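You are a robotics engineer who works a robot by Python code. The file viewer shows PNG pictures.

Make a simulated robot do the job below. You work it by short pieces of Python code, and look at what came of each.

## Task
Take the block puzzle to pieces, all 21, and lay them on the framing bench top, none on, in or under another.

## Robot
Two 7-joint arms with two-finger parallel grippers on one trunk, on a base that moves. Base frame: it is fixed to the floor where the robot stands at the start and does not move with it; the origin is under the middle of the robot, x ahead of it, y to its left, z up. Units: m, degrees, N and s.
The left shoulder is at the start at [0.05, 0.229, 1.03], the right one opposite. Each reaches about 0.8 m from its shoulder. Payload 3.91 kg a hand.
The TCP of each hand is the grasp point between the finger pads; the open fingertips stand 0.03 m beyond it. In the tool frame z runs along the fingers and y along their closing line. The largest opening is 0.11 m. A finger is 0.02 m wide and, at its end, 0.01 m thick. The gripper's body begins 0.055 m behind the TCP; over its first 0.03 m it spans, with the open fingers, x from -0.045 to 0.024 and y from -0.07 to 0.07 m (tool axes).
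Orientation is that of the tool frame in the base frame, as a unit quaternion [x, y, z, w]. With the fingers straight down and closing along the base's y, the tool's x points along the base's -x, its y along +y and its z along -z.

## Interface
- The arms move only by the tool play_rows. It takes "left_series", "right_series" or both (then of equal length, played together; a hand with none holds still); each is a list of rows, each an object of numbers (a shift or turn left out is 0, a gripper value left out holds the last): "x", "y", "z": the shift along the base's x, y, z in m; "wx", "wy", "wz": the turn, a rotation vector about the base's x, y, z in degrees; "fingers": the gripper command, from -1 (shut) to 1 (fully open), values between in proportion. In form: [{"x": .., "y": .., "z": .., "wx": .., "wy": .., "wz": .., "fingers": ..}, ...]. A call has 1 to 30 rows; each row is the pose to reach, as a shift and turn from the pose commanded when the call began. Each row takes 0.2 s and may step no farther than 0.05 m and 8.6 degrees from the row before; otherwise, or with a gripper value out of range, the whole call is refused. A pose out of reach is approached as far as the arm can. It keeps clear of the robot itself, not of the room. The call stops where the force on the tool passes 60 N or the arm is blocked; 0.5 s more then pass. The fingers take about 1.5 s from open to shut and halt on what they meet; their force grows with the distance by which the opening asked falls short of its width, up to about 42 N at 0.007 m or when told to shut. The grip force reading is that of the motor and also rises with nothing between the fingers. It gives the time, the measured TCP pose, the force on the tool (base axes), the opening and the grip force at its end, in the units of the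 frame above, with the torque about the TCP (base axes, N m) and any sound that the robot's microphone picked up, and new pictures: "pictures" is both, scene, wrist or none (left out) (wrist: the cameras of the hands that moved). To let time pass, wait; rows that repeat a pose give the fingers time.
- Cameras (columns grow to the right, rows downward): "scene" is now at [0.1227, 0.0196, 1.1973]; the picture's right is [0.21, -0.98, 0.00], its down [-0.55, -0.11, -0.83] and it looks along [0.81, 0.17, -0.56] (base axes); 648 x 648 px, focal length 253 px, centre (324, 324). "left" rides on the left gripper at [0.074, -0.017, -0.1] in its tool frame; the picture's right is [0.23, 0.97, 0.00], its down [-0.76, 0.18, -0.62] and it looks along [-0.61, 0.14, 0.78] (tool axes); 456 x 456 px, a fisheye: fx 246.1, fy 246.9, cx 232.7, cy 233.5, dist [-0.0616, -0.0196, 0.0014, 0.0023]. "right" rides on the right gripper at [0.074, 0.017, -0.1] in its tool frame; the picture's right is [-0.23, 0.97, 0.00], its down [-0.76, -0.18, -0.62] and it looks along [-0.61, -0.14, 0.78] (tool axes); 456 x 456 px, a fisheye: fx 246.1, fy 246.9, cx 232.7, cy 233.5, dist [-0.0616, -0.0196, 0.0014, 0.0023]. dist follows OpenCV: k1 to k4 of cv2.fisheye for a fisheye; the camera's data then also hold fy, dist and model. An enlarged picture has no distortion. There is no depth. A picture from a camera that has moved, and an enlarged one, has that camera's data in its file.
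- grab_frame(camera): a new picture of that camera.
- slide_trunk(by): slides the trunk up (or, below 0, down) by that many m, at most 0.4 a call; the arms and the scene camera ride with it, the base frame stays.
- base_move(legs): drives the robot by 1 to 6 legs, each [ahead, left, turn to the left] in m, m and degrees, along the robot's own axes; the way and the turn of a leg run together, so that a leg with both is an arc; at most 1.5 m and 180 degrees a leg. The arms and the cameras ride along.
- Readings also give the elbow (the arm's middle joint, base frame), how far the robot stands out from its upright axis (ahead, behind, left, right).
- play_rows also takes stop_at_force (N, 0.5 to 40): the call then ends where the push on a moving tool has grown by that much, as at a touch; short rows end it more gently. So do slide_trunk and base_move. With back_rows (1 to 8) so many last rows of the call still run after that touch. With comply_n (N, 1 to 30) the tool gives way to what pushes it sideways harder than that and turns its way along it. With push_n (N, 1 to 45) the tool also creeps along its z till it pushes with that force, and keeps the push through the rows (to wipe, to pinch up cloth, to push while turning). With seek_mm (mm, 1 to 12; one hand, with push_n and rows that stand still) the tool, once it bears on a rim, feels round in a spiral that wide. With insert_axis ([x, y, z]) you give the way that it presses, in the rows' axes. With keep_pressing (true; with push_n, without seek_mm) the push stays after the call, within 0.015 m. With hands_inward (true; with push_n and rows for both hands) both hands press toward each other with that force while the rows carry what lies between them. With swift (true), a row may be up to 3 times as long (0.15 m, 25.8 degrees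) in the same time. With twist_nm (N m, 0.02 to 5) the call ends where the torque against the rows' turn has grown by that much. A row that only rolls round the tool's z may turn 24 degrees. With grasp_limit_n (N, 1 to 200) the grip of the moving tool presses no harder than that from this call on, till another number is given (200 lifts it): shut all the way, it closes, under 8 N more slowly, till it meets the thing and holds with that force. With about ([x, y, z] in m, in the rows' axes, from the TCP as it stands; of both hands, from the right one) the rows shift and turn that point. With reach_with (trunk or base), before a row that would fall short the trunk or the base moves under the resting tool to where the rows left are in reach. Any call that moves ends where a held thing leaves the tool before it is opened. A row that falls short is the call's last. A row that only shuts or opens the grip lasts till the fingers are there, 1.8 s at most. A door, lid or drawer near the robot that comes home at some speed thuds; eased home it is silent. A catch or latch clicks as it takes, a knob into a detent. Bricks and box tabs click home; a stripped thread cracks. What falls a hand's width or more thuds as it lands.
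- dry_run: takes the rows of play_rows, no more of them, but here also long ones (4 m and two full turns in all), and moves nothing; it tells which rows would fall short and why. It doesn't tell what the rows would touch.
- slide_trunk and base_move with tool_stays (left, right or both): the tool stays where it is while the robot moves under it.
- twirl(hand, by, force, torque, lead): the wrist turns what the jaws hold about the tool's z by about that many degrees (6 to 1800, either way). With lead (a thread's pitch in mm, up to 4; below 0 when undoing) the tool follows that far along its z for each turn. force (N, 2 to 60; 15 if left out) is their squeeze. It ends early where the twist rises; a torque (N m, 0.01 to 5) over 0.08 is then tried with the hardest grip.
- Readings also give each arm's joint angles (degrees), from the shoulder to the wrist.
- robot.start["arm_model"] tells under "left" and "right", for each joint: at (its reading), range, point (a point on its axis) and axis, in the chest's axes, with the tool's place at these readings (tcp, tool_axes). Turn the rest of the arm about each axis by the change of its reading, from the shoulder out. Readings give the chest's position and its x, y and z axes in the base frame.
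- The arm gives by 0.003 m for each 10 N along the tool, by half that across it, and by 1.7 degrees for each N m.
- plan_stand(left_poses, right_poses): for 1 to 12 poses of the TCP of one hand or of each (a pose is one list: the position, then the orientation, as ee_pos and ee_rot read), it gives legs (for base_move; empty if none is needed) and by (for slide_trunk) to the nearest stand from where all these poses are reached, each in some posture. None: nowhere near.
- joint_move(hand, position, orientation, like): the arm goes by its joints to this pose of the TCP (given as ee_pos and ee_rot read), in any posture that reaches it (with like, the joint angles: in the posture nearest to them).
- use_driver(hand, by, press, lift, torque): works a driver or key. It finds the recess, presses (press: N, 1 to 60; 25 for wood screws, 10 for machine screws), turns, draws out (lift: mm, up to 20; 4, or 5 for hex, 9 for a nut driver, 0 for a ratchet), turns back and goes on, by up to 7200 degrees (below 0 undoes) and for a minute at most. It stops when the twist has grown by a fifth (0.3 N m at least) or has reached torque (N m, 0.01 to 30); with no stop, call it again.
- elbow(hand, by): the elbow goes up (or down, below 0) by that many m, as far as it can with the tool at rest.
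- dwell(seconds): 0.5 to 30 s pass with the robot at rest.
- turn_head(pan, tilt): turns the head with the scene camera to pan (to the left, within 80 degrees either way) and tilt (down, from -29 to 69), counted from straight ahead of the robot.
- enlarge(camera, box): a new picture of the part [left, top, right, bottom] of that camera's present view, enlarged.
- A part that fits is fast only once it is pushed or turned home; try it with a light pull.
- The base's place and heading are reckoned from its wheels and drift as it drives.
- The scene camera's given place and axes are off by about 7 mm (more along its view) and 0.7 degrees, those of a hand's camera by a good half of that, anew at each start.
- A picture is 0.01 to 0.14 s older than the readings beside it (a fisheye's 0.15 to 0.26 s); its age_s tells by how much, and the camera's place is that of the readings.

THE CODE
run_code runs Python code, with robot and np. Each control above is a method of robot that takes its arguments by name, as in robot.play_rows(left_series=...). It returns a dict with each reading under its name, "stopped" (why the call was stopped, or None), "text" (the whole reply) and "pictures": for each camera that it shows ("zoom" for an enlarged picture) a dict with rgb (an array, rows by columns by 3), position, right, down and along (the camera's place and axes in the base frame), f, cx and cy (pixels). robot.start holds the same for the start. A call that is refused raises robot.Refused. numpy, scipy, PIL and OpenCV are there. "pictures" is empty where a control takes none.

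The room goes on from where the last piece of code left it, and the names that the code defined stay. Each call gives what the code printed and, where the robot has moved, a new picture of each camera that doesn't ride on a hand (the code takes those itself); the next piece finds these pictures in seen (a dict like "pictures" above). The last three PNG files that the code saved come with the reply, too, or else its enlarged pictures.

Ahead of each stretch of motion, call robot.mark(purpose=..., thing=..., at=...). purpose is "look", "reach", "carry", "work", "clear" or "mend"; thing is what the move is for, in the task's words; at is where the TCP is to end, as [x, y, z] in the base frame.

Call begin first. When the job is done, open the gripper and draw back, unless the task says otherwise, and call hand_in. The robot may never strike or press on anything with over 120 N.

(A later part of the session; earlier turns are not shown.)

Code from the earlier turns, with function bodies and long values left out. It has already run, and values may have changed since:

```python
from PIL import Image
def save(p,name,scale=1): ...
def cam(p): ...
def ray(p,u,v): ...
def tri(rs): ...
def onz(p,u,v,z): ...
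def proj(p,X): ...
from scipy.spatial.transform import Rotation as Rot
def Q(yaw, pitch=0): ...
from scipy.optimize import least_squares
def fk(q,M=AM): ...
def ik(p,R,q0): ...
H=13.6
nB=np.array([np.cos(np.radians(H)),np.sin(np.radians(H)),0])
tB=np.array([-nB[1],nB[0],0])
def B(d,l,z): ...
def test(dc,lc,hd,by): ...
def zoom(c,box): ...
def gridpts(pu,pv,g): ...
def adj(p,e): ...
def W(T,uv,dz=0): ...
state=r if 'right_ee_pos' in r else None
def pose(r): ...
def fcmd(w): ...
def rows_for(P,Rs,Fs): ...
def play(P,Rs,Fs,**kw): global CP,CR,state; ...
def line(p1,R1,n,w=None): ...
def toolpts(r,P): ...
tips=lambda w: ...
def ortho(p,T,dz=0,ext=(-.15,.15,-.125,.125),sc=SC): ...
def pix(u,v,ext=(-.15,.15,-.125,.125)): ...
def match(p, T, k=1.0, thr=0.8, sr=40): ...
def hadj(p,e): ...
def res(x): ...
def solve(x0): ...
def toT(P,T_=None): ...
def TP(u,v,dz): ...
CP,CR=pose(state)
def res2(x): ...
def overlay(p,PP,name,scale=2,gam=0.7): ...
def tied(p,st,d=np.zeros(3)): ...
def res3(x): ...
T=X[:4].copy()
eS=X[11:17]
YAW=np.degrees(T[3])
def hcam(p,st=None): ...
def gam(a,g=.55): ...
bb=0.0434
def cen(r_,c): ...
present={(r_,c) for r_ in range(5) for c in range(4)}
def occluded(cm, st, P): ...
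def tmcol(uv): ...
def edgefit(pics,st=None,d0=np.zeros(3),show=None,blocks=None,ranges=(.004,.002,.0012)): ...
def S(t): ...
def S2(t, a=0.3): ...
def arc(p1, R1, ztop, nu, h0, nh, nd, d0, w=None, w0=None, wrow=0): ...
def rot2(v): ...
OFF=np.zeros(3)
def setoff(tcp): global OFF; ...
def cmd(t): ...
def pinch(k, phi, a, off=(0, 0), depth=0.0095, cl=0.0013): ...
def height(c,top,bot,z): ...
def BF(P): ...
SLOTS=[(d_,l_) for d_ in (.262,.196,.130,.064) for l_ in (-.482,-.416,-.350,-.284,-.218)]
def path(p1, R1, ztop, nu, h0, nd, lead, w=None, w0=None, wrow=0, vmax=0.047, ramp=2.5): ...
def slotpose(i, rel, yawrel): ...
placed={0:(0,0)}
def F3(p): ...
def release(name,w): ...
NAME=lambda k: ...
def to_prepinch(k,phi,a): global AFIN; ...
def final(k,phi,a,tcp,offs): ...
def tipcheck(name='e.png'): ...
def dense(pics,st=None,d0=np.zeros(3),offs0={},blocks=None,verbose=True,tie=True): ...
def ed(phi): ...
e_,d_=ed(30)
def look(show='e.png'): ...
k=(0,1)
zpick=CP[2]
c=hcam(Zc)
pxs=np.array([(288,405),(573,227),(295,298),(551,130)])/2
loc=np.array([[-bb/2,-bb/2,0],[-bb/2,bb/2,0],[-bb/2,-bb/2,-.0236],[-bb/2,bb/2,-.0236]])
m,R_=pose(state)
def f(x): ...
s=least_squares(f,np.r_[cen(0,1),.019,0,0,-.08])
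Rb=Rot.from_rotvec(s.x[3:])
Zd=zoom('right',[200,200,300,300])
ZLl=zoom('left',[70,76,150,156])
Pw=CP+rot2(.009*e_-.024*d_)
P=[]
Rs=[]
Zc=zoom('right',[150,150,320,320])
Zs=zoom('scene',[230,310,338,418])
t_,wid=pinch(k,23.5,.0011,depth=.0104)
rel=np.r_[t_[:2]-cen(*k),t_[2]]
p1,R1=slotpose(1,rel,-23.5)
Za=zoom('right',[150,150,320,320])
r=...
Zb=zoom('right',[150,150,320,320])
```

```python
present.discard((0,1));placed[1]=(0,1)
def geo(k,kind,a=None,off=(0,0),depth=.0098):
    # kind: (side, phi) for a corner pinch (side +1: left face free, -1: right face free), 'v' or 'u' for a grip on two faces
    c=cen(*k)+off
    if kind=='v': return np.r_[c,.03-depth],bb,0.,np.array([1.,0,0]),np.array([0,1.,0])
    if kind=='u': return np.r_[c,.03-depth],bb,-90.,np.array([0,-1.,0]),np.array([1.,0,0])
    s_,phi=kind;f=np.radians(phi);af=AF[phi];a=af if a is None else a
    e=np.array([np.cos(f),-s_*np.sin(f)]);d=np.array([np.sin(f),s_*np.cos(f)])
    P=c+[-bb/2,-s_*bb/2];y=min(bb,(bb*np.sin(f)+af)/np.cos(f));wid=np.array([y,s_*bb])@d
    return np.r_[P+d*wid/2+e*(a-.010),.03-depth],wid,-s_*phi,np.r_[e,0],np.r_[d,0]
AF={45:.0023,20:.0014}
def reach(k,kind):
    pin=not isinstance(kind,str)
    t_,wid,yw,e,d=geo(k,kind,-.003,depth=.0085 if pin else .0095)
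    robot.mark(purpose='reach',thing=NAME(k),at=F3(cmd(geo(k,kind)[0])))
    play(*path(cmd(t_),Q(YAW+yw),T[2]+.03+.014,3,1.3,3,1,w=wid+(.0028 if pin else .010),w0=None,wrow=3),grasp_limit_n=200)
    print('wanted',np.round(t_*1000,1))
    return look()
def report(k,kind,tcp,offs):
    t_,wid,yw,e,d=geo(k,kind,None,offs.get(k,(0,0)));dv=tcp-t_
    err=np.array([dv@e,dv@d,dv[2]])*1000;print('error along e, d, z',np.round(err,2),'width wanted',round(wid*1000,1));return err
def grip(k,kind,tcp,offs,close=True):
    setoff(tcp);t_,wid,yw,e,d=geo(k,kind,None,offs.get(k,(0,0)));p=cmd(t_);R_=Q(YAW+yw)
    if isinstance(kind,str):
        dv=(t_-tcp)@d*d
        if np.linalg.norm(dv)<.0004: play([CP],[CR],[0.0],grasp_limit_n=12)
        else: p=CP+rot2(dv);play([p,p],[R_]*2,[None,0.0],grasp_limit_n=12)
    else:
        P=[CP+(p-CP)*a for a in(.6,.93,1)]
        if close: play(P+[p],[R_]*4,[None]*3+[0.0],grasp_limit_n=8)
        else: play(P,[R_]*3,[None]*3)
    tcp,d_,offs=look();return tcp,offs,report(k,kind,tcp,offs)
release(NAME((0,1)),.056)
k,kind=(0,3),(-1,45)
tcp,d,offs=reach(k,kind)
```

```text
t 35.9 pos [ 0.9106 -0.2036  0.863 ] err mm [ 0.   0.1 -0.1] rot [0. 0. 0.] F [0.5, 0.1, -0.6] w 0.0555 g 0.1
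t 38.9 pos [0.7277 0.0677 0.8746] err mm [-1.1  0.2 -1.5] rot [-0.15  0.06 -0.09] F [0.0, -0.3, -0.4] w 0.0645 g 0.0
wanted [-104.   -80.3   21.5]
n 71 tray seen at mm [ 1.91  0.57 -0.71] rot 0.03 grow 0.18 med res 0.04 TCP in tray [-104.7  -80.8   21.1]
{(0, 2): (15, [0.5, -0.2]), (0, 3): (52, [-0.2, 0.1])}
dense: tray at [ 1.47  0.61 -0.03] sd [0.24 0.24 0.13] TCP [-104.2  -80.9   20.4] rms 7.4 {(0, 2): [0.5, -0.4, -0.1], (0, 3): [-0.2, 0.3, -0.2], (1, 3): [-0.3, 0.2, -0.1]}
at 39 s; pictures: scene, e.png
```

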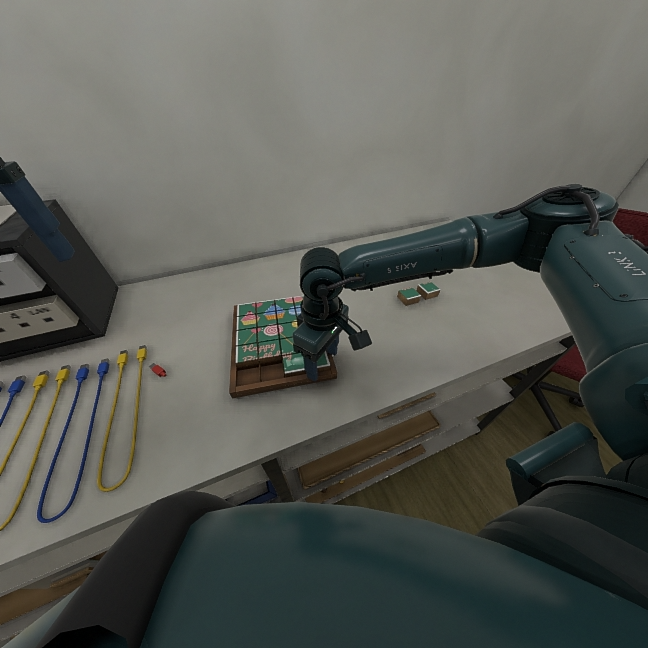

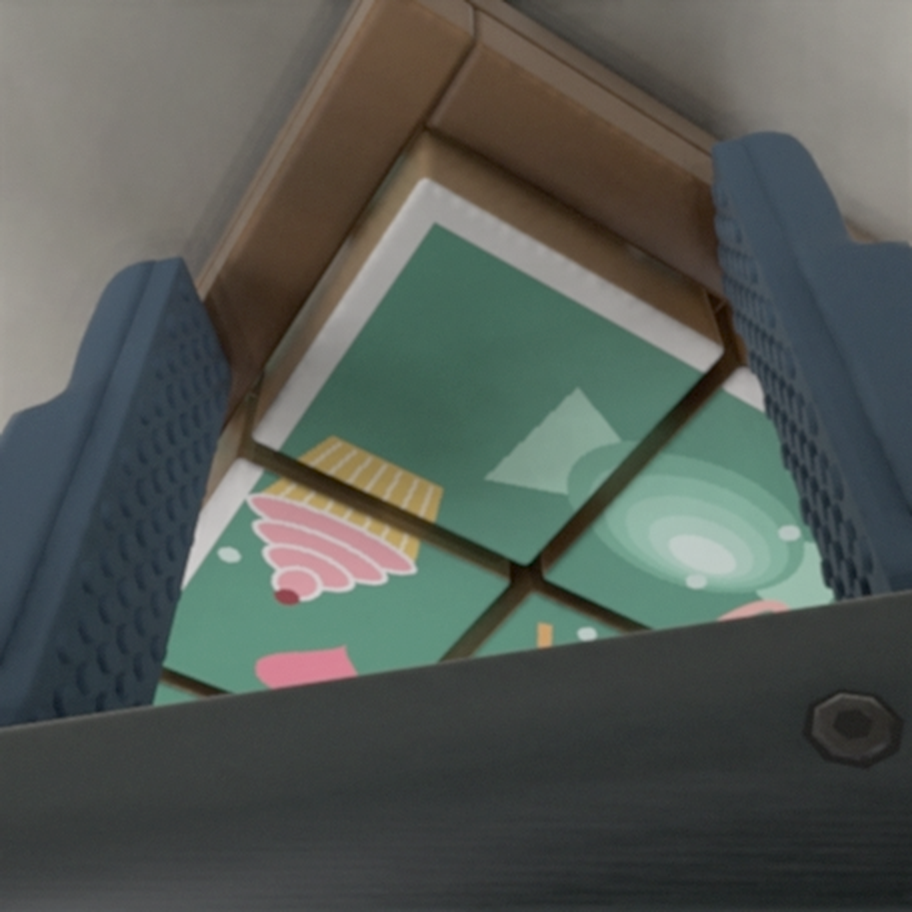

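```python
DROP=.0116
def carry(k,kind,slot,tcp,offs,turn=0,pitch=0,yw=None):
    yw=geo(k,kind)[2] if yw is None else yw
    rel=Rot.from_euler('z',turn,degrees=True).apply(np.r_[tcp[:2]-cen(*k)-offs.get(k,(0,0)),0])
    p1=B(*SLOTS[slot],CP[2]-DROP)+nB*rel[0]+tB*rel[1]
    robot.mark(purpose='carry',thing=NAME(k),at=F3(p1))
    A=path(p1,Q(H+yw+turn,pitch),CP[2]+.042,4,2.4,5,2)
    t=robot.dry_run(right_series=rows_for(*A))['text']
    if 'every row is in reach' not in t: print(t);raise RuntimeError('reach')
    r=play(*A)
    present.discard(k);placed[slot]=k
    Image.fromarray(gam(zoom('right',[130,130,340,340])['rgb'],.7)).resize((684,684),Image.LANCZOS).save('p.png')
    return r
tcp,offs,err=grip(k,kind,tcp,offs)
if abs(state['right_width']-.0611)<.0008 and err[0]>-1.2:
    r=carry(k,kind,2,tcp,offs,turn=-90)
```

```text
OFF [2.53 0.34 1.47]
t 40.1 pos [0.7317 0.0727 0.8758] err mm [-0.5  0.4 -0.1] rot [-0.15  0.06  0.06] F [-0.5, -1.0, -0.2] w 0.0615 g 9.4
n 77 tray seen at mm [2.06 0.57 0.98] rot 0.27 grow 0.16 med res 0.05 TCP in tray [-100.5  -76.1   20.6]
{(0, 2): (18, [0.5, 0.1]), (0, 3): (48, [-0.1, -0.2]), (1, 3): (6, [-0.0, 0.3])}
dense: tray at [1.62 0.73 1.68] sd [0.24 0.24 0.13] TCP [-100.   -76.3   19.9] rms 8.1 {(0, 2): [0.3, -0.2, 0.0], (0, 3): [-0.1, -0.1, -0.1], (1, 3): [-0.2, 0.4, -0.2]}
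error along e, d, z [ 0.53 -0.03 -0.28] width wanted 61.4
t 44.1 pos [ 0.9108 -0.1348  0.8623] err mm [ 0.7 -0.1 -2. ] rot [-0.06 -0.22 -0.03] F [-0.6, -0.1, 1.4] w 0.0614 g 9.2
at 44 s; pictures: scene, e.png, p.png
```

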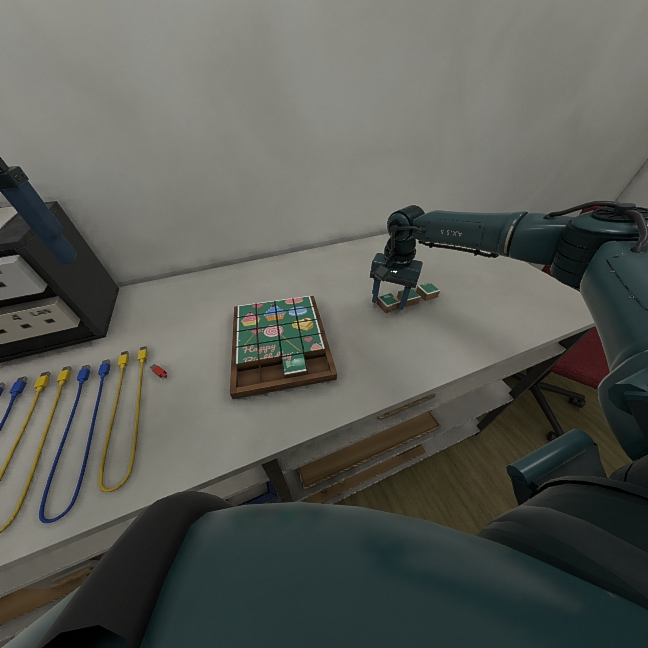

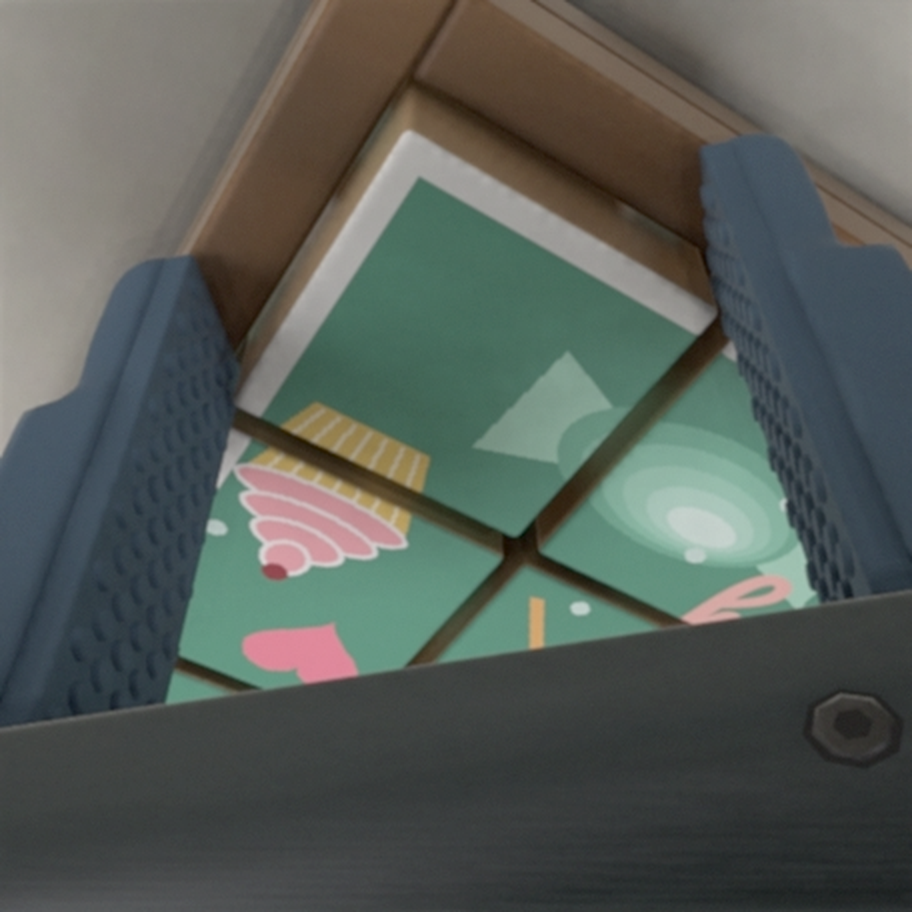

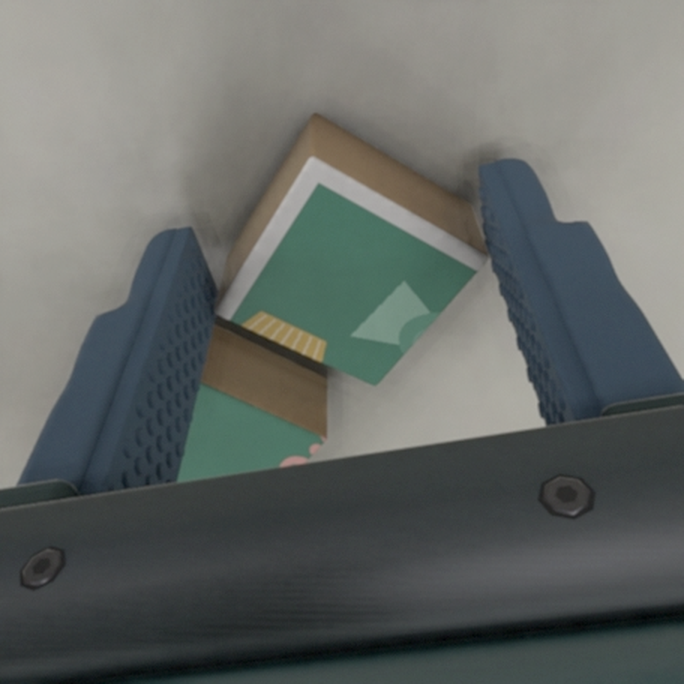

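```python
last=k
def cycle(k,kind,slot,turn=0):
    global last,tcp,offs,err
    release(NAME(last),state['right_width']+.008)
    tcp,d,offs=reach(k,kind)
    t_=geo(k,kind,-.003,depth=.009)[0]
    if state['stopped'] or np.abs(tcp-t_).max()>.003 or np.linalg.norm(state['right_wrist_force'])>3: print('CHECK reach');return False
    tcp,offs,err=grip(k,kind,tcp,offs)
    wid=geo(k,kind)[1]
    if abs(state['right_width']-(wid-.0002))>.001 or (not isinstance(kind,str) and err[0]<-1.2) or state['right_gripper_force']<5: print('CHECK grip');return False
    r=carry(k,kind,slot,tcp,offs,turn);last=k
    return not r['stopped']
print(cycle((0,2),'v',3))
```

```text
t 44.7 pos [ 0.9107 -0.1348  0.8622] err mm [ 0.6 -0.1 -2.1] rot [-0.06 -0.22 -0.03] F [-1.2, 0.0, -0.4] w 0.069 g 0.1
t 47.8 pos [0.735  0.1247 0.874 ] err mm [ 0.7 -0.5 -2.2] rot [ 0.12 -0.23  0.03] F [0.3, -1.1, 0.0] w 0.0532 g 0.1
wanted [-94.8 -23.7  20.5]
n 84 tray seen at mm [ 1.73  0.43 -1.25] rot -0.07 grow 0.2 med res 0.03 TCP in tray [-93.3 -24.3  21. ]
{(0, 2): (36, [-0.1, 0.5]), (1, 0): (11, [-0.3, -0.2]), (1, 2): (20, [-0.1, 0.0]), (1, 3): (12, [0.5, -0.0])}
dense: tray at [ 1.31  0.54 -0.84] sd [0.19 0.18 0.09] TCP [-92.9 -24.4  20.6] rms 10.4 {(0, 2): [0.2, 0.4, -0.1], (1, 0): [0.2, -0.5, -0.0], (1, 1): [0.3, -0.1, -0.1], (1, 2): [-0.5, -0.2, -0.1], (1, 3): [-0.0, 0.4, 0.0]}
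OFF [0.65 1.07 1.33]
t 49.1 pos [0.7332 0.1251 0.8753] err mm [-1.  -1.2 -0.9] rot [ 0.12 -0.11 -0.08] F [0.3, 0.8, -0.5] w 0.0431 g 9.1
n 58 tray seen at mm [ 1.24 -0.32  0.4 ] rot 0.01 grow 0.22 med res 0.03 TCP in tray [-94.6 -23.   20.7]
{(0, 2): (25, [0.0, 0.5]), (1, 0): (10, [-0.4, -0.2]), (1, 2): (13, [0.1, -0.0]), (1, 3): (7, [0.0, -0.1])}
dense: tray at [ 0.81 -0.31  0.86] sd [0.21 0.2  0.09] TCP [-94.2 -23.1  20.2] rms 11.5 {(0, 2): [0.2, 0.4, 0.0], (1, 0): [0.0, -0.4, 0.1], (1, 1): [0.2, -0.0, -0.3], (1, 2): [-0.4, -0.0, -0.0]}
error along e, d, z [0.38 0.22 0.04] width wanted 43.4
t 52.2 pos [ 0.9012 -0.074   0.863 ] err mm [ 0.2 -0.  -1.6] rot [ 0.14 -0.21 -0.16] F [0.0, -0.1, -1.1] w 0.0431 g 9.6
True
at 52 s; pictures: scene, e.png, p.png
```

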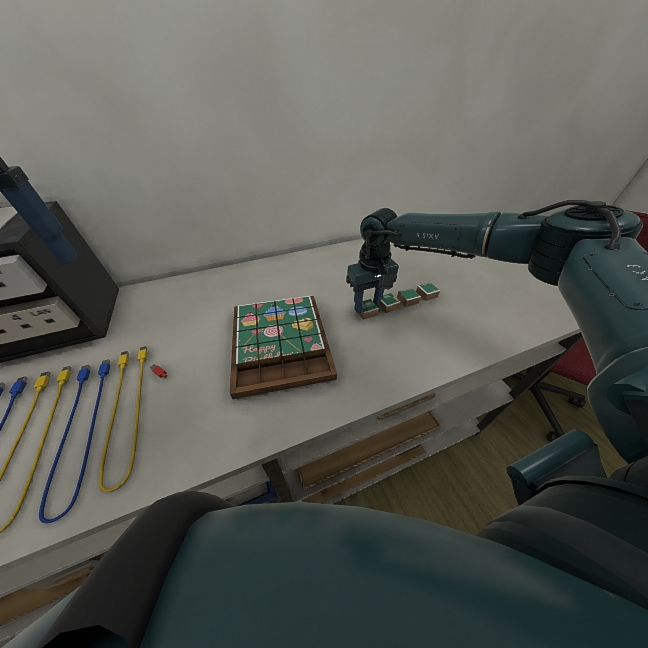

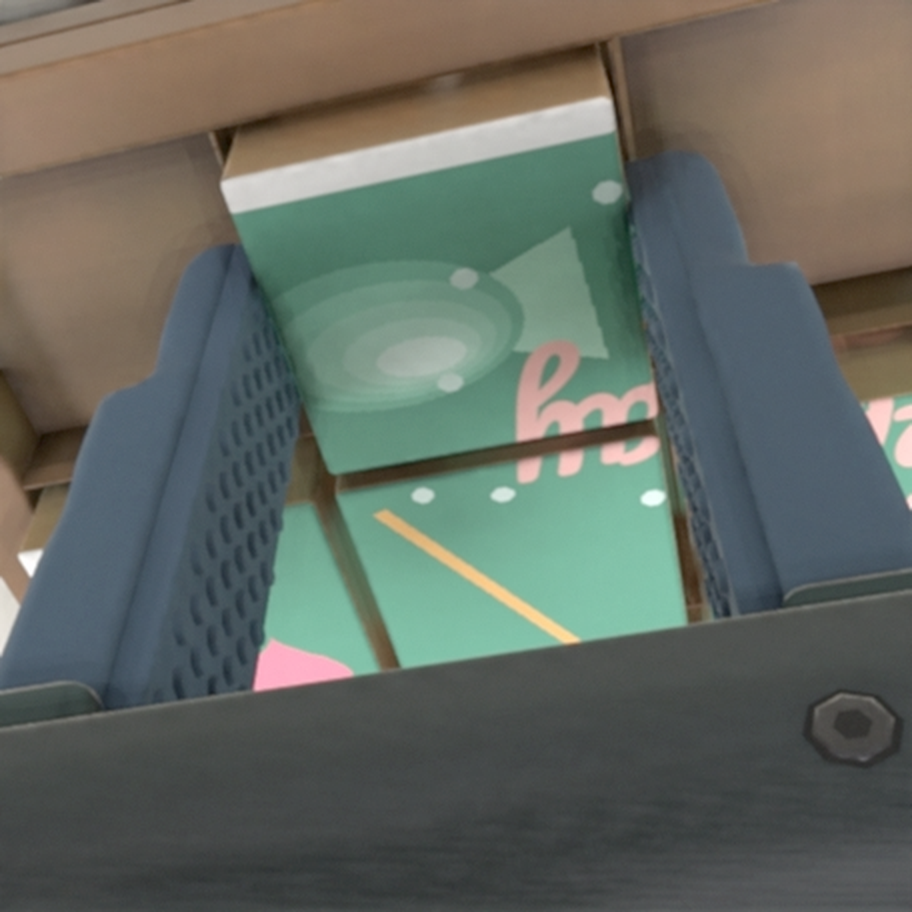

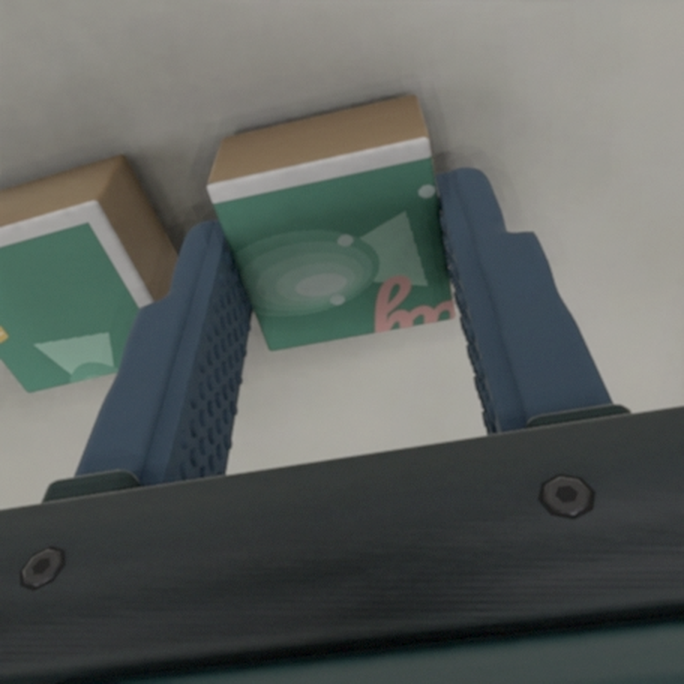

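```python
DROP=.0121
ok=cycle((1,0),(1,45),4)
if ok: ok=cycle((1,3),(-1,45),5,turn=-90)
print(ok)
```

```text
t 53.0 pos [ 0.9012 -0.074   0.8629] err mm [ 0.2 -0.  -1.7] rot [ 0.14 -0.21 -0.16] F [0.3, 0.8, 0.8] w 0.0514 g 0.2
t 55.9 pos [0.7636 0.2314 0.8768] err mm [ 0.1 -0.7 -0.2] rot [ 0.07 -0.15 -0.19] F [-0.1, 0.4, -0.4] w 0.0648 g 0.0
wanted [-56.6  80.3  21.5]
n 62 tray seen at mm [ 1.52  1.22 -1.13] rot 0.14 grow 0.03 med res 0.03 TCP in tray [-57.4  79.4  23.7]
{(1, 0): (32, [0.0, -0.1]), (1, 1): (9, [0.3, -0.2]), (2, 0): (18, [-0.0, 0.4])}
dense: tray at [ 1.65  0.7  -1.29] sd [0.23 0.24 0.07] TCP [-57.5  79.9  23.9] rms 6.6 {(1, 0): [-0.1, -0.2, 0.3], (1, 1): [0.1, 0.2, -0.3], (2, 0): [0.1, -0.0, 0.1]}
OFF [ 1.6   1.42 -1.06]
t 57.2 pos [0.7675 0.2286 0.8747] err mm [-0.8 -0.3  1.4] rot [ 0.32 -0.12 -0.34] F [-3.1, -0.8, 4.5] w 0.0615 g 10.1
n 62 tray seen at mm [ 1.06 -0.23  1.28] rot 0.05 grow 0.04 med res 0.04 TCP in tray [-53.2  77.8  19.2]
{(1, 0): (32, [0.2, 0.0]), (1, 1): (9, [0.1, -0.1]), (2, 0): (18, [-0.1, 0.3])}
dense: tray at [ 0.87 -0.57  1.42] sd [0.25 0.24 0.07] TCP [-53.   78.2  19.1] rms 6.7 {(1, 0): [0.2, -0.1, 0.2], (1, 1): [-0.1, 0.1, -0.5], (2, 0): [-0.1, -0.1, -0.0]}
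error along e, d, z [-1.44  0.94 -1.12] width wanted 61.4
CHECK grip
False
at 57 s; pictures: scene, e.png
```

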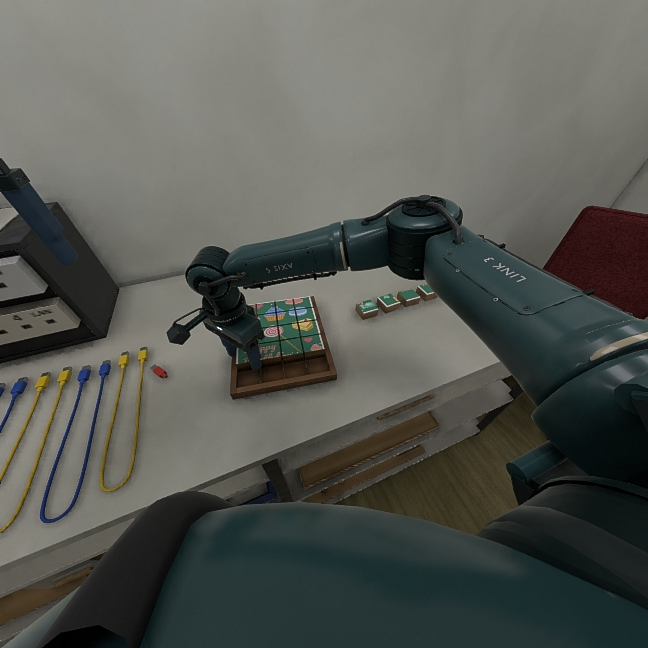

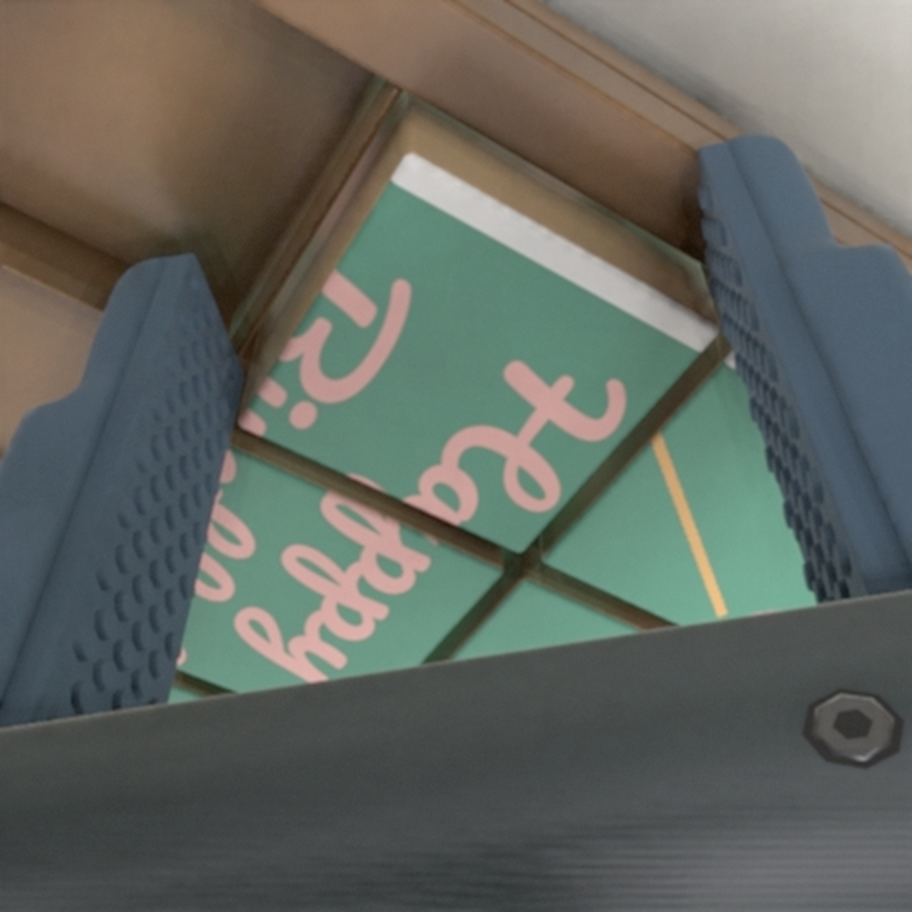

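```python
import time
r=robot.enlarge(camera='right',box=[150,150,320,320]);print(r['taken'] if 'taken' in r else r.keys(),r['text'],r['pictures']['zoom']['age_s'])
time.sleep(.5)
r=robot.grab_frame(camera='right');print(r['taken'],r['text'],r['pictures']['right']['age_s'])
tcp,d,offs=look(None);err=report((1,0),(1,45),tcp,offs)
```

```text
dict_keys(['stopped', 'text', '2.41 times; it has an f, cx and cy of its own', 'pictures']) 2.41 times; it has an f, cx and cy of its own 0.2
 taken 0.2
n 62 tray seen at mm [ 0.99 -0.22  1.31] rot 0.07 grow 0.05 med res 0.05 TCP in tray [-53.2  77.8  19.2]
{(1, 0): (32, [0.3, 0.0]), (1, 1): (9, [0.1, -0.2]), (2, 0): (18, [-0.0, 0.3])}
dense: tray at [ 0.87 -0.58  1.42] sd [0.25 0.24 0.07] TCP [-53.1  78.2  19.1] rms 6.7 {(1, 0): [0.1, -0.1, 0.2], (1, 1): [-0.1, 0.1, -0.4], (2, 0): [-0.0, -0.1, 0.0]}
error along e, d, z [-1.44  0.94 -1.12] width wanted 61.4
at 57 s; pictures: 181_zoom.png, 182_zoom.png, 183_zoom.png
```

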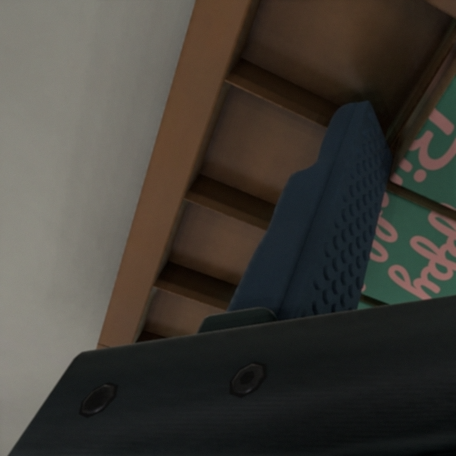

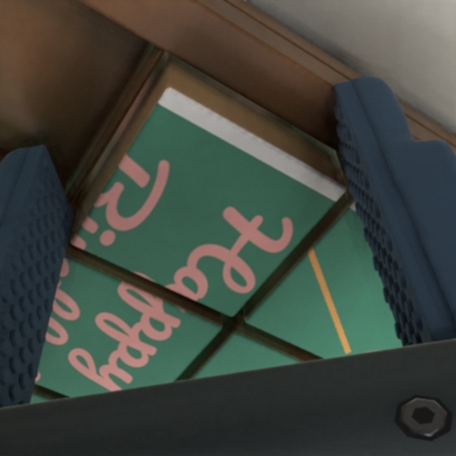

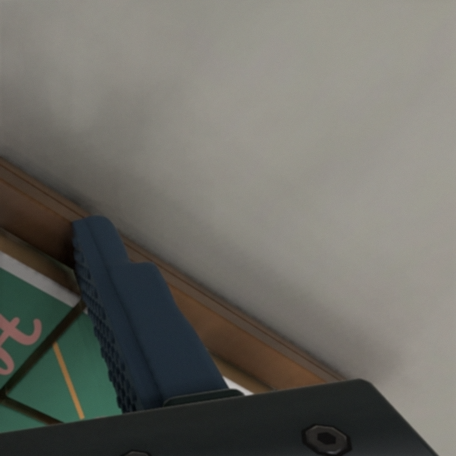

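```python
k,kind=(1,0),(1,45)
robot.mark(purpose='mend',thing=NAME(k),at=F3(CP+[0,0,.0025]))
p=CP+[0,0,.0025]
play([CP+[0,0,.002],p],[CR]*2,[.0645]*2,grasp_limit_n=200)
OFF[2]=.0013
tcp,d,offs=look();err=report(k,kind,tcp,offs)
def path(p1,R1,ztop,nu,h0,nd,lead,w=None,w0=None,wrow=0,vmax=.047,ramp=2.5,soft=1.0):
    L=np.linalg.norm(p1[:2]-CP[:2]);rv=(R1*CR.inv()).as_rotvec();ang=np.degrees(np.linalg.norm(rv))
    nh=max(L/vmax,ang/8.2,ramp)+ramp
    n=int(np.ceil(h0+nh-lead+nd));nh=n-nd+lead-h0;t=np.arange(1,n+1)
    h=S2((t-h0)/nh,min(.5,ramp/nh));z=CP[2]+(ztop-CP[2])*S(t/nu)-(ztop-p1[2])*(1-(1-S((t-(n-nd))/nd))**soft)
    P=[np.r_[CP[:2]+(p1[:2]-CP[:2])*a,b] for a,b in zip(h,z)]
    assert np.linalg.norm(np.diff(np.vstack([CP,P]),axis=0),axis=1).max()<.0499
    return P,[Rot.from_rotvec(rv*a)*CR for a in h],[(w if i>=wrow else w0) for i in range(n)]
DEP=.0092
_geo=geo
def geo(k,kind,a=None,off=(0,0),depth=None): return _geo(k,kind,a,off,DEP if depth is None else depth)
def reach(k,kind):
    pin=not isinstance(kind,str)
    t_,wid,yw,e,d=geo(k,kind,-.003,depth=.0085 if pin else DEP)
    robot.mark(purpose='reach',thing=NAME(k),at=F3(cmd(geo(k,kind)[0])))
    play(*path(cmd(t_),Q(YAW+yw),T[2]+.03+.015,3,1.3,4,1,w=wid+(.0028 if pin else .010),w0=None,wrow=3,soft=1.9),grasp_limit_n=200)
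    print('wanted',np.round(t_*1000,1))
    return look()
```

```text
t 57.9 pos [0.7692 0.2289 0.8759] err mm [0.9 0.  0.1] rot [ 0.11 -0.04 -0.09] F [0.0, 0.6, -0.1] w 0.0643 g 0.0
n 64 tray seen at mm [1.57 0.53 2.03] rot 0.1 grow 0.02 med res 0.07 TCP in tray [-52.   77.2  19.7]
{(1, 0): (35, [0.2, 0.1]), (1, 1): (9, [0.0, 0.0]), (2, 0): (18, [0.1, 0.0])}
dense: tray at [1.39 0.14 2.09] sd [0.23 0.24 0.07] TCP [-51.9  77.6  19.6] rms 6.6 {(1, 0): [0.1, -0.0, 0.1], (1, 1): [-0.1, 0.2, -0.5], (2, 0): [0.0, -0.1, -0.2]}
error along e, d, z [-0.13  1.41 -0.59] width wanted 61.4
at 58 s; pictures: scene, e.png
```

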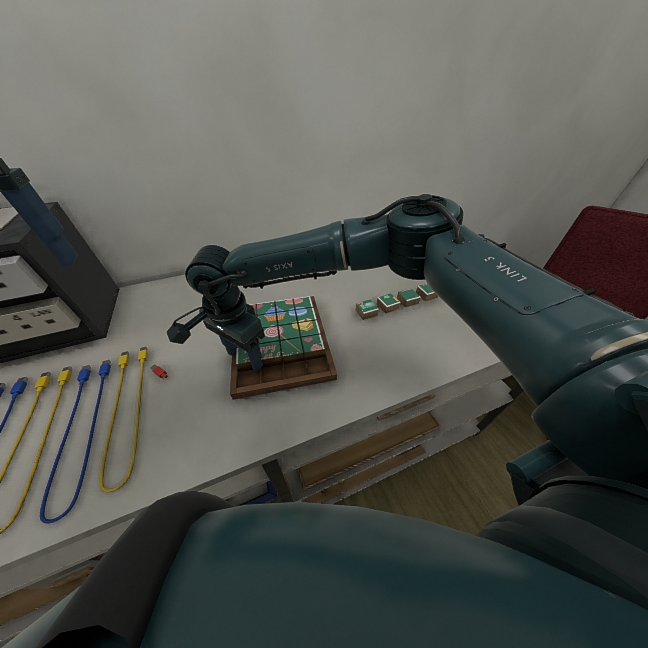

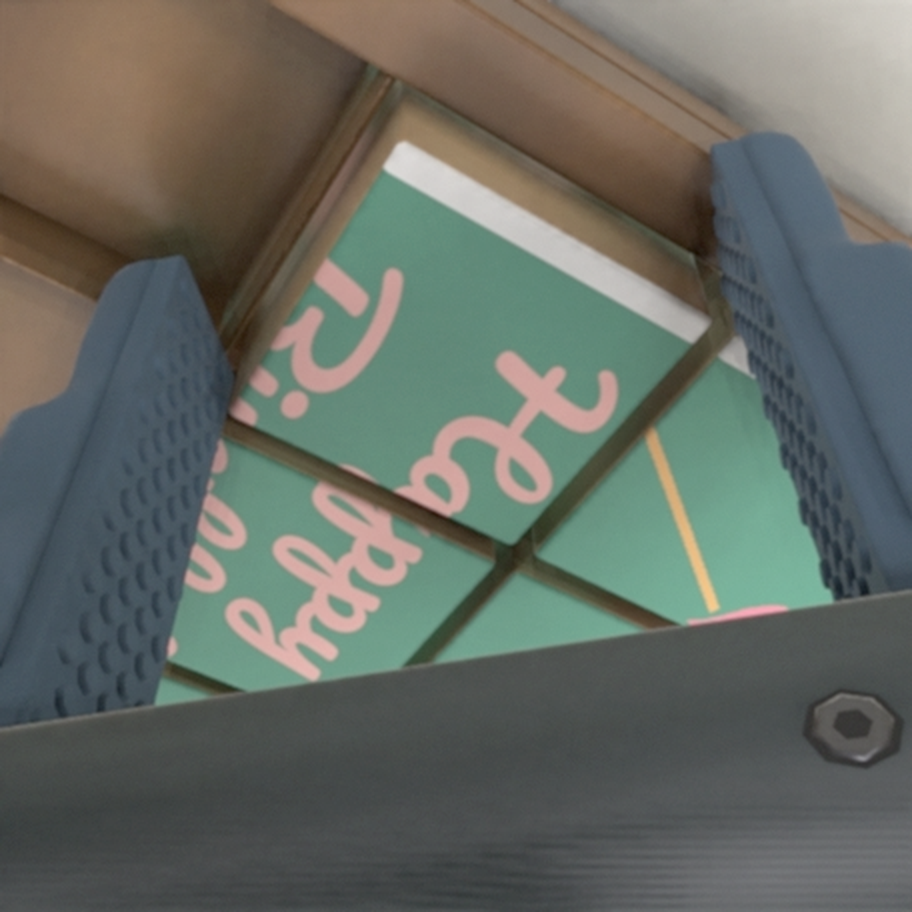

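```python
setoff(tcp);t_=geo(k,kind,None,offs[k])[0];p=cmd(t_)
robot.mark(purpose='reach',thing=NAME(k),at=F3(p))
play([p,p],[CR]*2,[None,0.0],grasp_limit_n=8)
tcp,d,offs=look();err=report(k,kind,tcp,offs)
ok=False
if abs(state['right_width']-.0612)<.0008 and err[0]>-1.0:
    r=carry(k,kind,4,tcp,offs);last=k;ok=not r['stopped']
if ok: print(cycle((1,3),(-1,45),5,turn=-90))
```

```text
OFF [0.46 0.17 2.03]
t 58.8 pos [0.7668 0.2276 0.8764] err mm [-0.6 -0.1 -0.6] rot [ 0.21 -0.08  0.02] F [0.7, -1.2, 0.1] w 0.0613 g 9.6
n 66 tray seen at mm [0.01 0.74 1.15] rot 0.04 grow -0.01 med res 0.03 TCP in tray [-53.   75.9  21. ]
{(1, 0): (32, [-0.7, -0.2]), (1, 1): (10, [0.4, -0.1]), (2, 0): (18, [0.4, 0.1]), (2, 1): (6, [-0.3, 0.1])}
dense: tray at [ 0.11 -0.08  0.53] sd [0.25 0.24 0.07] TCP [-53.1  76.7  21.7] rms 7.0 {(1, 0): [-0.7, -0.2, 0.1], (1, 1): [0.4, 0.2, -0.4], (2, 0): [0.3, 0.0, -0.1]}
error along e, d, z [0.06 0.59 0.88] width wanted 61.4
t 62.0 pos [ 0.879  -0.0076  0.865 ] err mm [ 0.  -1.9  0.1] rot [-0.03 -0.11 -0.29] F [-0.4, -0.4, -0.2] w 0.0613 g 9.7
t 62.6 pos [ 0.8791 -0.0075  0.865 ] err mm [ 0.1 -1.8  0.1] rot [-0.03 -0.11 -0.29] F [0.4, -0.3, -0.2] w 0.0691 g 0.0
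t 66.2 pos [0.7743 0.0716 0.8756] err mm [ 0.1  0.6 -2.1] rot [ 0.05 -0.1  -0.09] F [-0.7, 0.0, -0.2] w 0.0643 g 0.1
wanted [-56.6 -80.3  21.5]
n 86 tray seen at mm [ 1.94  1.15 -1.73] rot -0.0 grow 0.1 med res 0.08 TCP in tray [-57.9 -80.7  23.1]
{(1, 2): (20, [-0.0, 0.0]), (1, 3): (52, [0.7, 0.3]), (2, 3): (14, [-0.5, -0.3])}
dense: tray at [ 1.58  1.24 -1.2 ] sd [0.26 0.24 0.13] TCP [-57.6 -80.8  22.6] rms 8.2 {(1, 2): [0.0, -0.1, -0.2], (1, 3): [0.4, 0.4, -0.0], (2, 3): [-0.3, -0.3, -0.1]}
OFF [1.43 0.63 0.93]
t 67.4 pos [0.7785 0.0749 0.8755] err mm [-0.5 -1.  -0.4] rot [ 0.05 -0.1  -0.09] F [0.8, 0.1, 0.1] w 0.0615 g 5.1
n 92 tray seen at mm [ 2.17  0.46 -0.11] rot 0.06 grow 0.26 med res 0.05 TCP in tray [-53.7 -77.   21.4]
{(1, 2): (24, [0.1, 0.5]), (1, 3): (47, [0.4, 0.2]), (2, 2): (6, [-0.1, -0.3]), (2, 3): (15, [-0.3, -0.4])}
dense: tray at [1.31 0.26 1.19] sd [0.25 0.25 0.14] TCP [-52.9 -76.8  20.1] rms 8.3 {(1, 2): [-0.0, -0.1, -0.1], (1, 3): [0.3, 0.4, -0.0], (2, 3): [-0.4, -0.3, -0.0]}
error along e, d, z [-0.66  0.15 -0.68] width wanted 61.4
t 71.5 pos [ 0.8772 -0.2788  0.8629] err mm [ 1.3 -0.8 -0.9] rot [ 0.02 -0.36 -0.18] F [-0.2, -0.3, 0.7] w 0.0615 g 5.3
True
at 71 s; pictures: scene, e.png, p.png
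```

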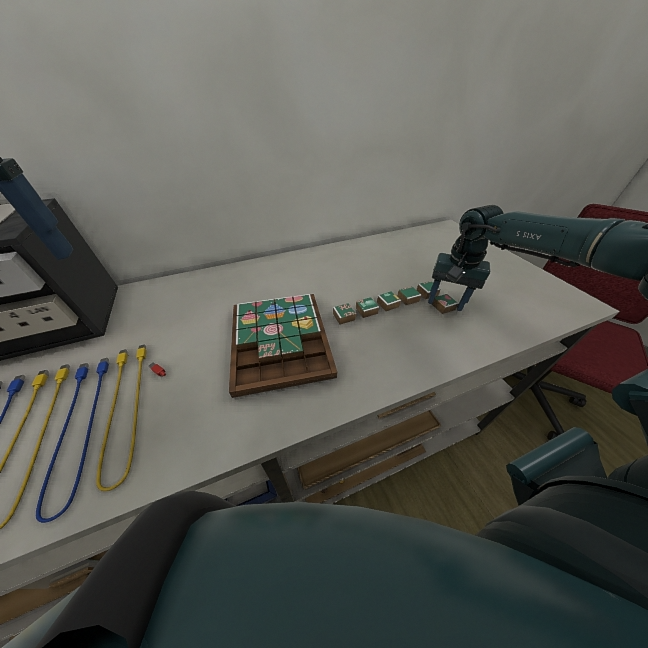

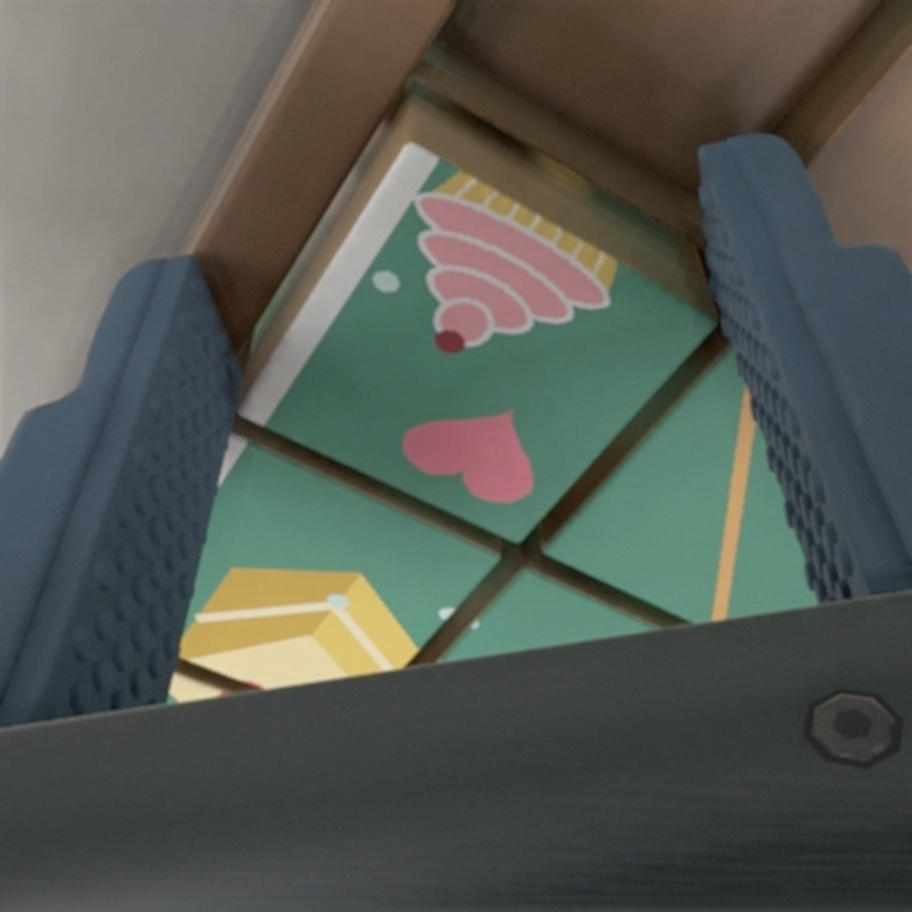

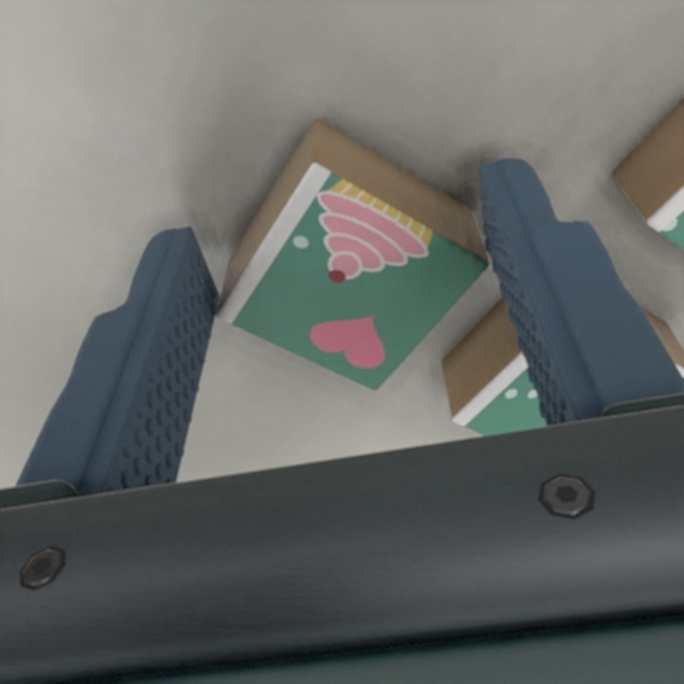

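```python
AF[20]=.0016
release(NAME(last),state['right_width']+.008)
k,kind=(1,1),(1,20)
tcp,d,offs=reach(k,kind)
t_=geo(k,kind,-.003,depth=.0085)[0]
if np.abs(tcp-t_).max()<.002:
    tcp,offs,err=grip(k,kind,tcp,offs,close=False)
```

```text
t 72.0 pos [ 0.8772 -0.2787  0.8629] err mm [ 1.3 -0.7 -0.9] rot [ 0.02 -0.36 -0.18] F [0.4, 0.5, 0.2] w 0.0696 g 0.1
t 75.6 pos [0.7516 0.1758 0.8754] err mm [ 0.5 -3.  -1.2] rot [-0.15 -0.21 -0.08] F [0.5, -0.1, 0.9] w 0.0495 g 0.1
wanted [-73.3  28.4  21.5]
n 55 tray seen at mm [ 1.87 -3.26 -2.42] rot 0.17 grow 0.03 med res 0.09 TCP in tray [-73.5  29.2  23.6]
{(1, 1): (28, [0.5, -0.3]), (1, 2): (8, [-0.0, 0.1]), (2, 0): (9, [-0.0, 0.2]), (2, 1): (10, [-0.4, 0.0])}
dense: tray at [ 1.51 -3.23 -1.8 ] sd [0.24 0.23 0.08] TCP [-73.1  29.2  23. ] rms 8.4 {(1, 1): [0.2, -0.1, -0.4], (1, 2): [-0.2, 0.3, 0.3], (2, 0): [-0.0, -0.2, -0.2]}
OFF [ 1.22 -0.16 -0.58]
t 76.3 pos [0.7557 0.1767 0.8743] err mm [ 0.1  0.  -0.1] rot [-0.03 -0.23 -0.31] F [-0.6, 0.3, 0.0] w 0.0495 g 0.0
n 51 tray seen at mm [ 2.63 -0.25  0.03] rot 0.19 grow 0.07 med res 0.08 TCP in tray [-70.1  26.9  20.1]
{(1, 1): (24, [0.4, -0.2]), (1, 2): (8, [-0.0, 0.1]), (2, 0): (9, [-0.0, 0.1]), (2, 1): (10, [-0.4, 0.0])}
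dense: tray at [ 2.37 -0.25  0.56] sd [0.24 0.23 0.08] TCP [-69.8  26.9  19.5] rms 8.5 {(1, 1): [0.1, -0.1, -0.5], (1, 2): [-0.2, 0.3, 0.2], (2, 0): [0.1, -0.2, -0.2]}
error along e, d, z [-0.92 -0.23 -1.26] width wanted 46.8
at 76 s; pictures: scene, e.png
```

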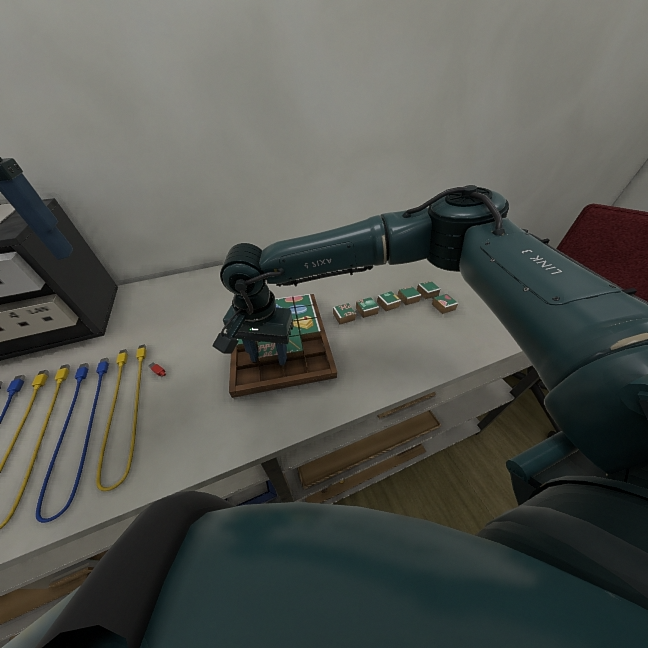

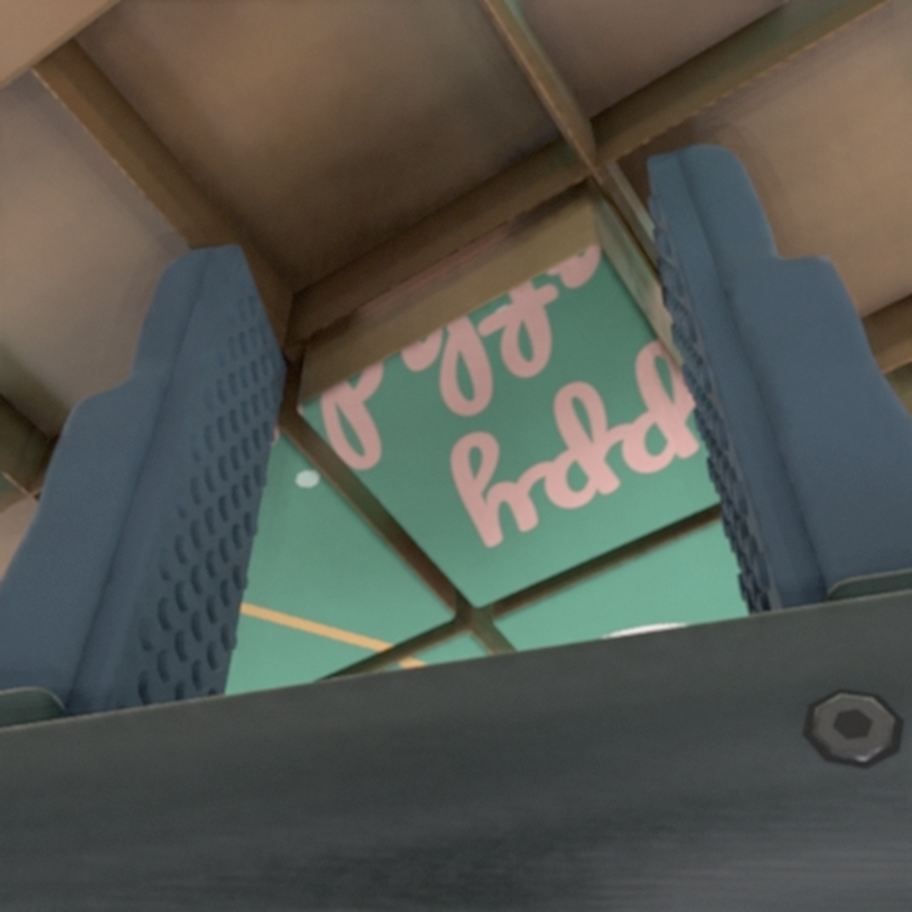

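```python
setoff(tcp);t_=geo(k,kind,None,offs[k],depth=.0097)[0];p=cmd(t_)
play([p,p],[CR]*2,[None,0.0],grasp_limit_n=8)
tcp,d,offs=look();err=report(k,kind,tcp,offs)
```

```text
OFF [ 2.23 -0.26  0.68]
t 77.2 pos [0.7561 0.1767 0.8748] err mm [-0.4  0.1 -0.4] rot [ 0.13  0.1  -0.31] F [-2.6, 0.7, -0.1] w 0.0463 g 9.8
n 49 tray seen at mm [ 1.96 -1.02  0.82] rot 0.24 grow 0.2 med res 0.05 TCP in tray [-69.   27.6  19.8]
{(1, 1): (22, [0.5, -0.2]), (1, 2): (8, [-0.0, 0.1]), (2, 0): (9, [-0.1, 0.1]), (2, 1): (10, [-0.3, 0.0])}
dense: tray at [ 1.69 -0.87  1.68] sd [0.24 0.24 0.08] TCP [-68.7  27.4  18.9] rms 8.5 {(1, 1): [0.2, -0.4, 0.2], (1, 2): [0.2, 0.6, 0.0], (2, 0): [-0.4, -0.2, -0.2]}
error along e, d, z [-0.26  0.94 -1.88] width wanted 46.8
at 77 s; pictures: scene, e.png
```

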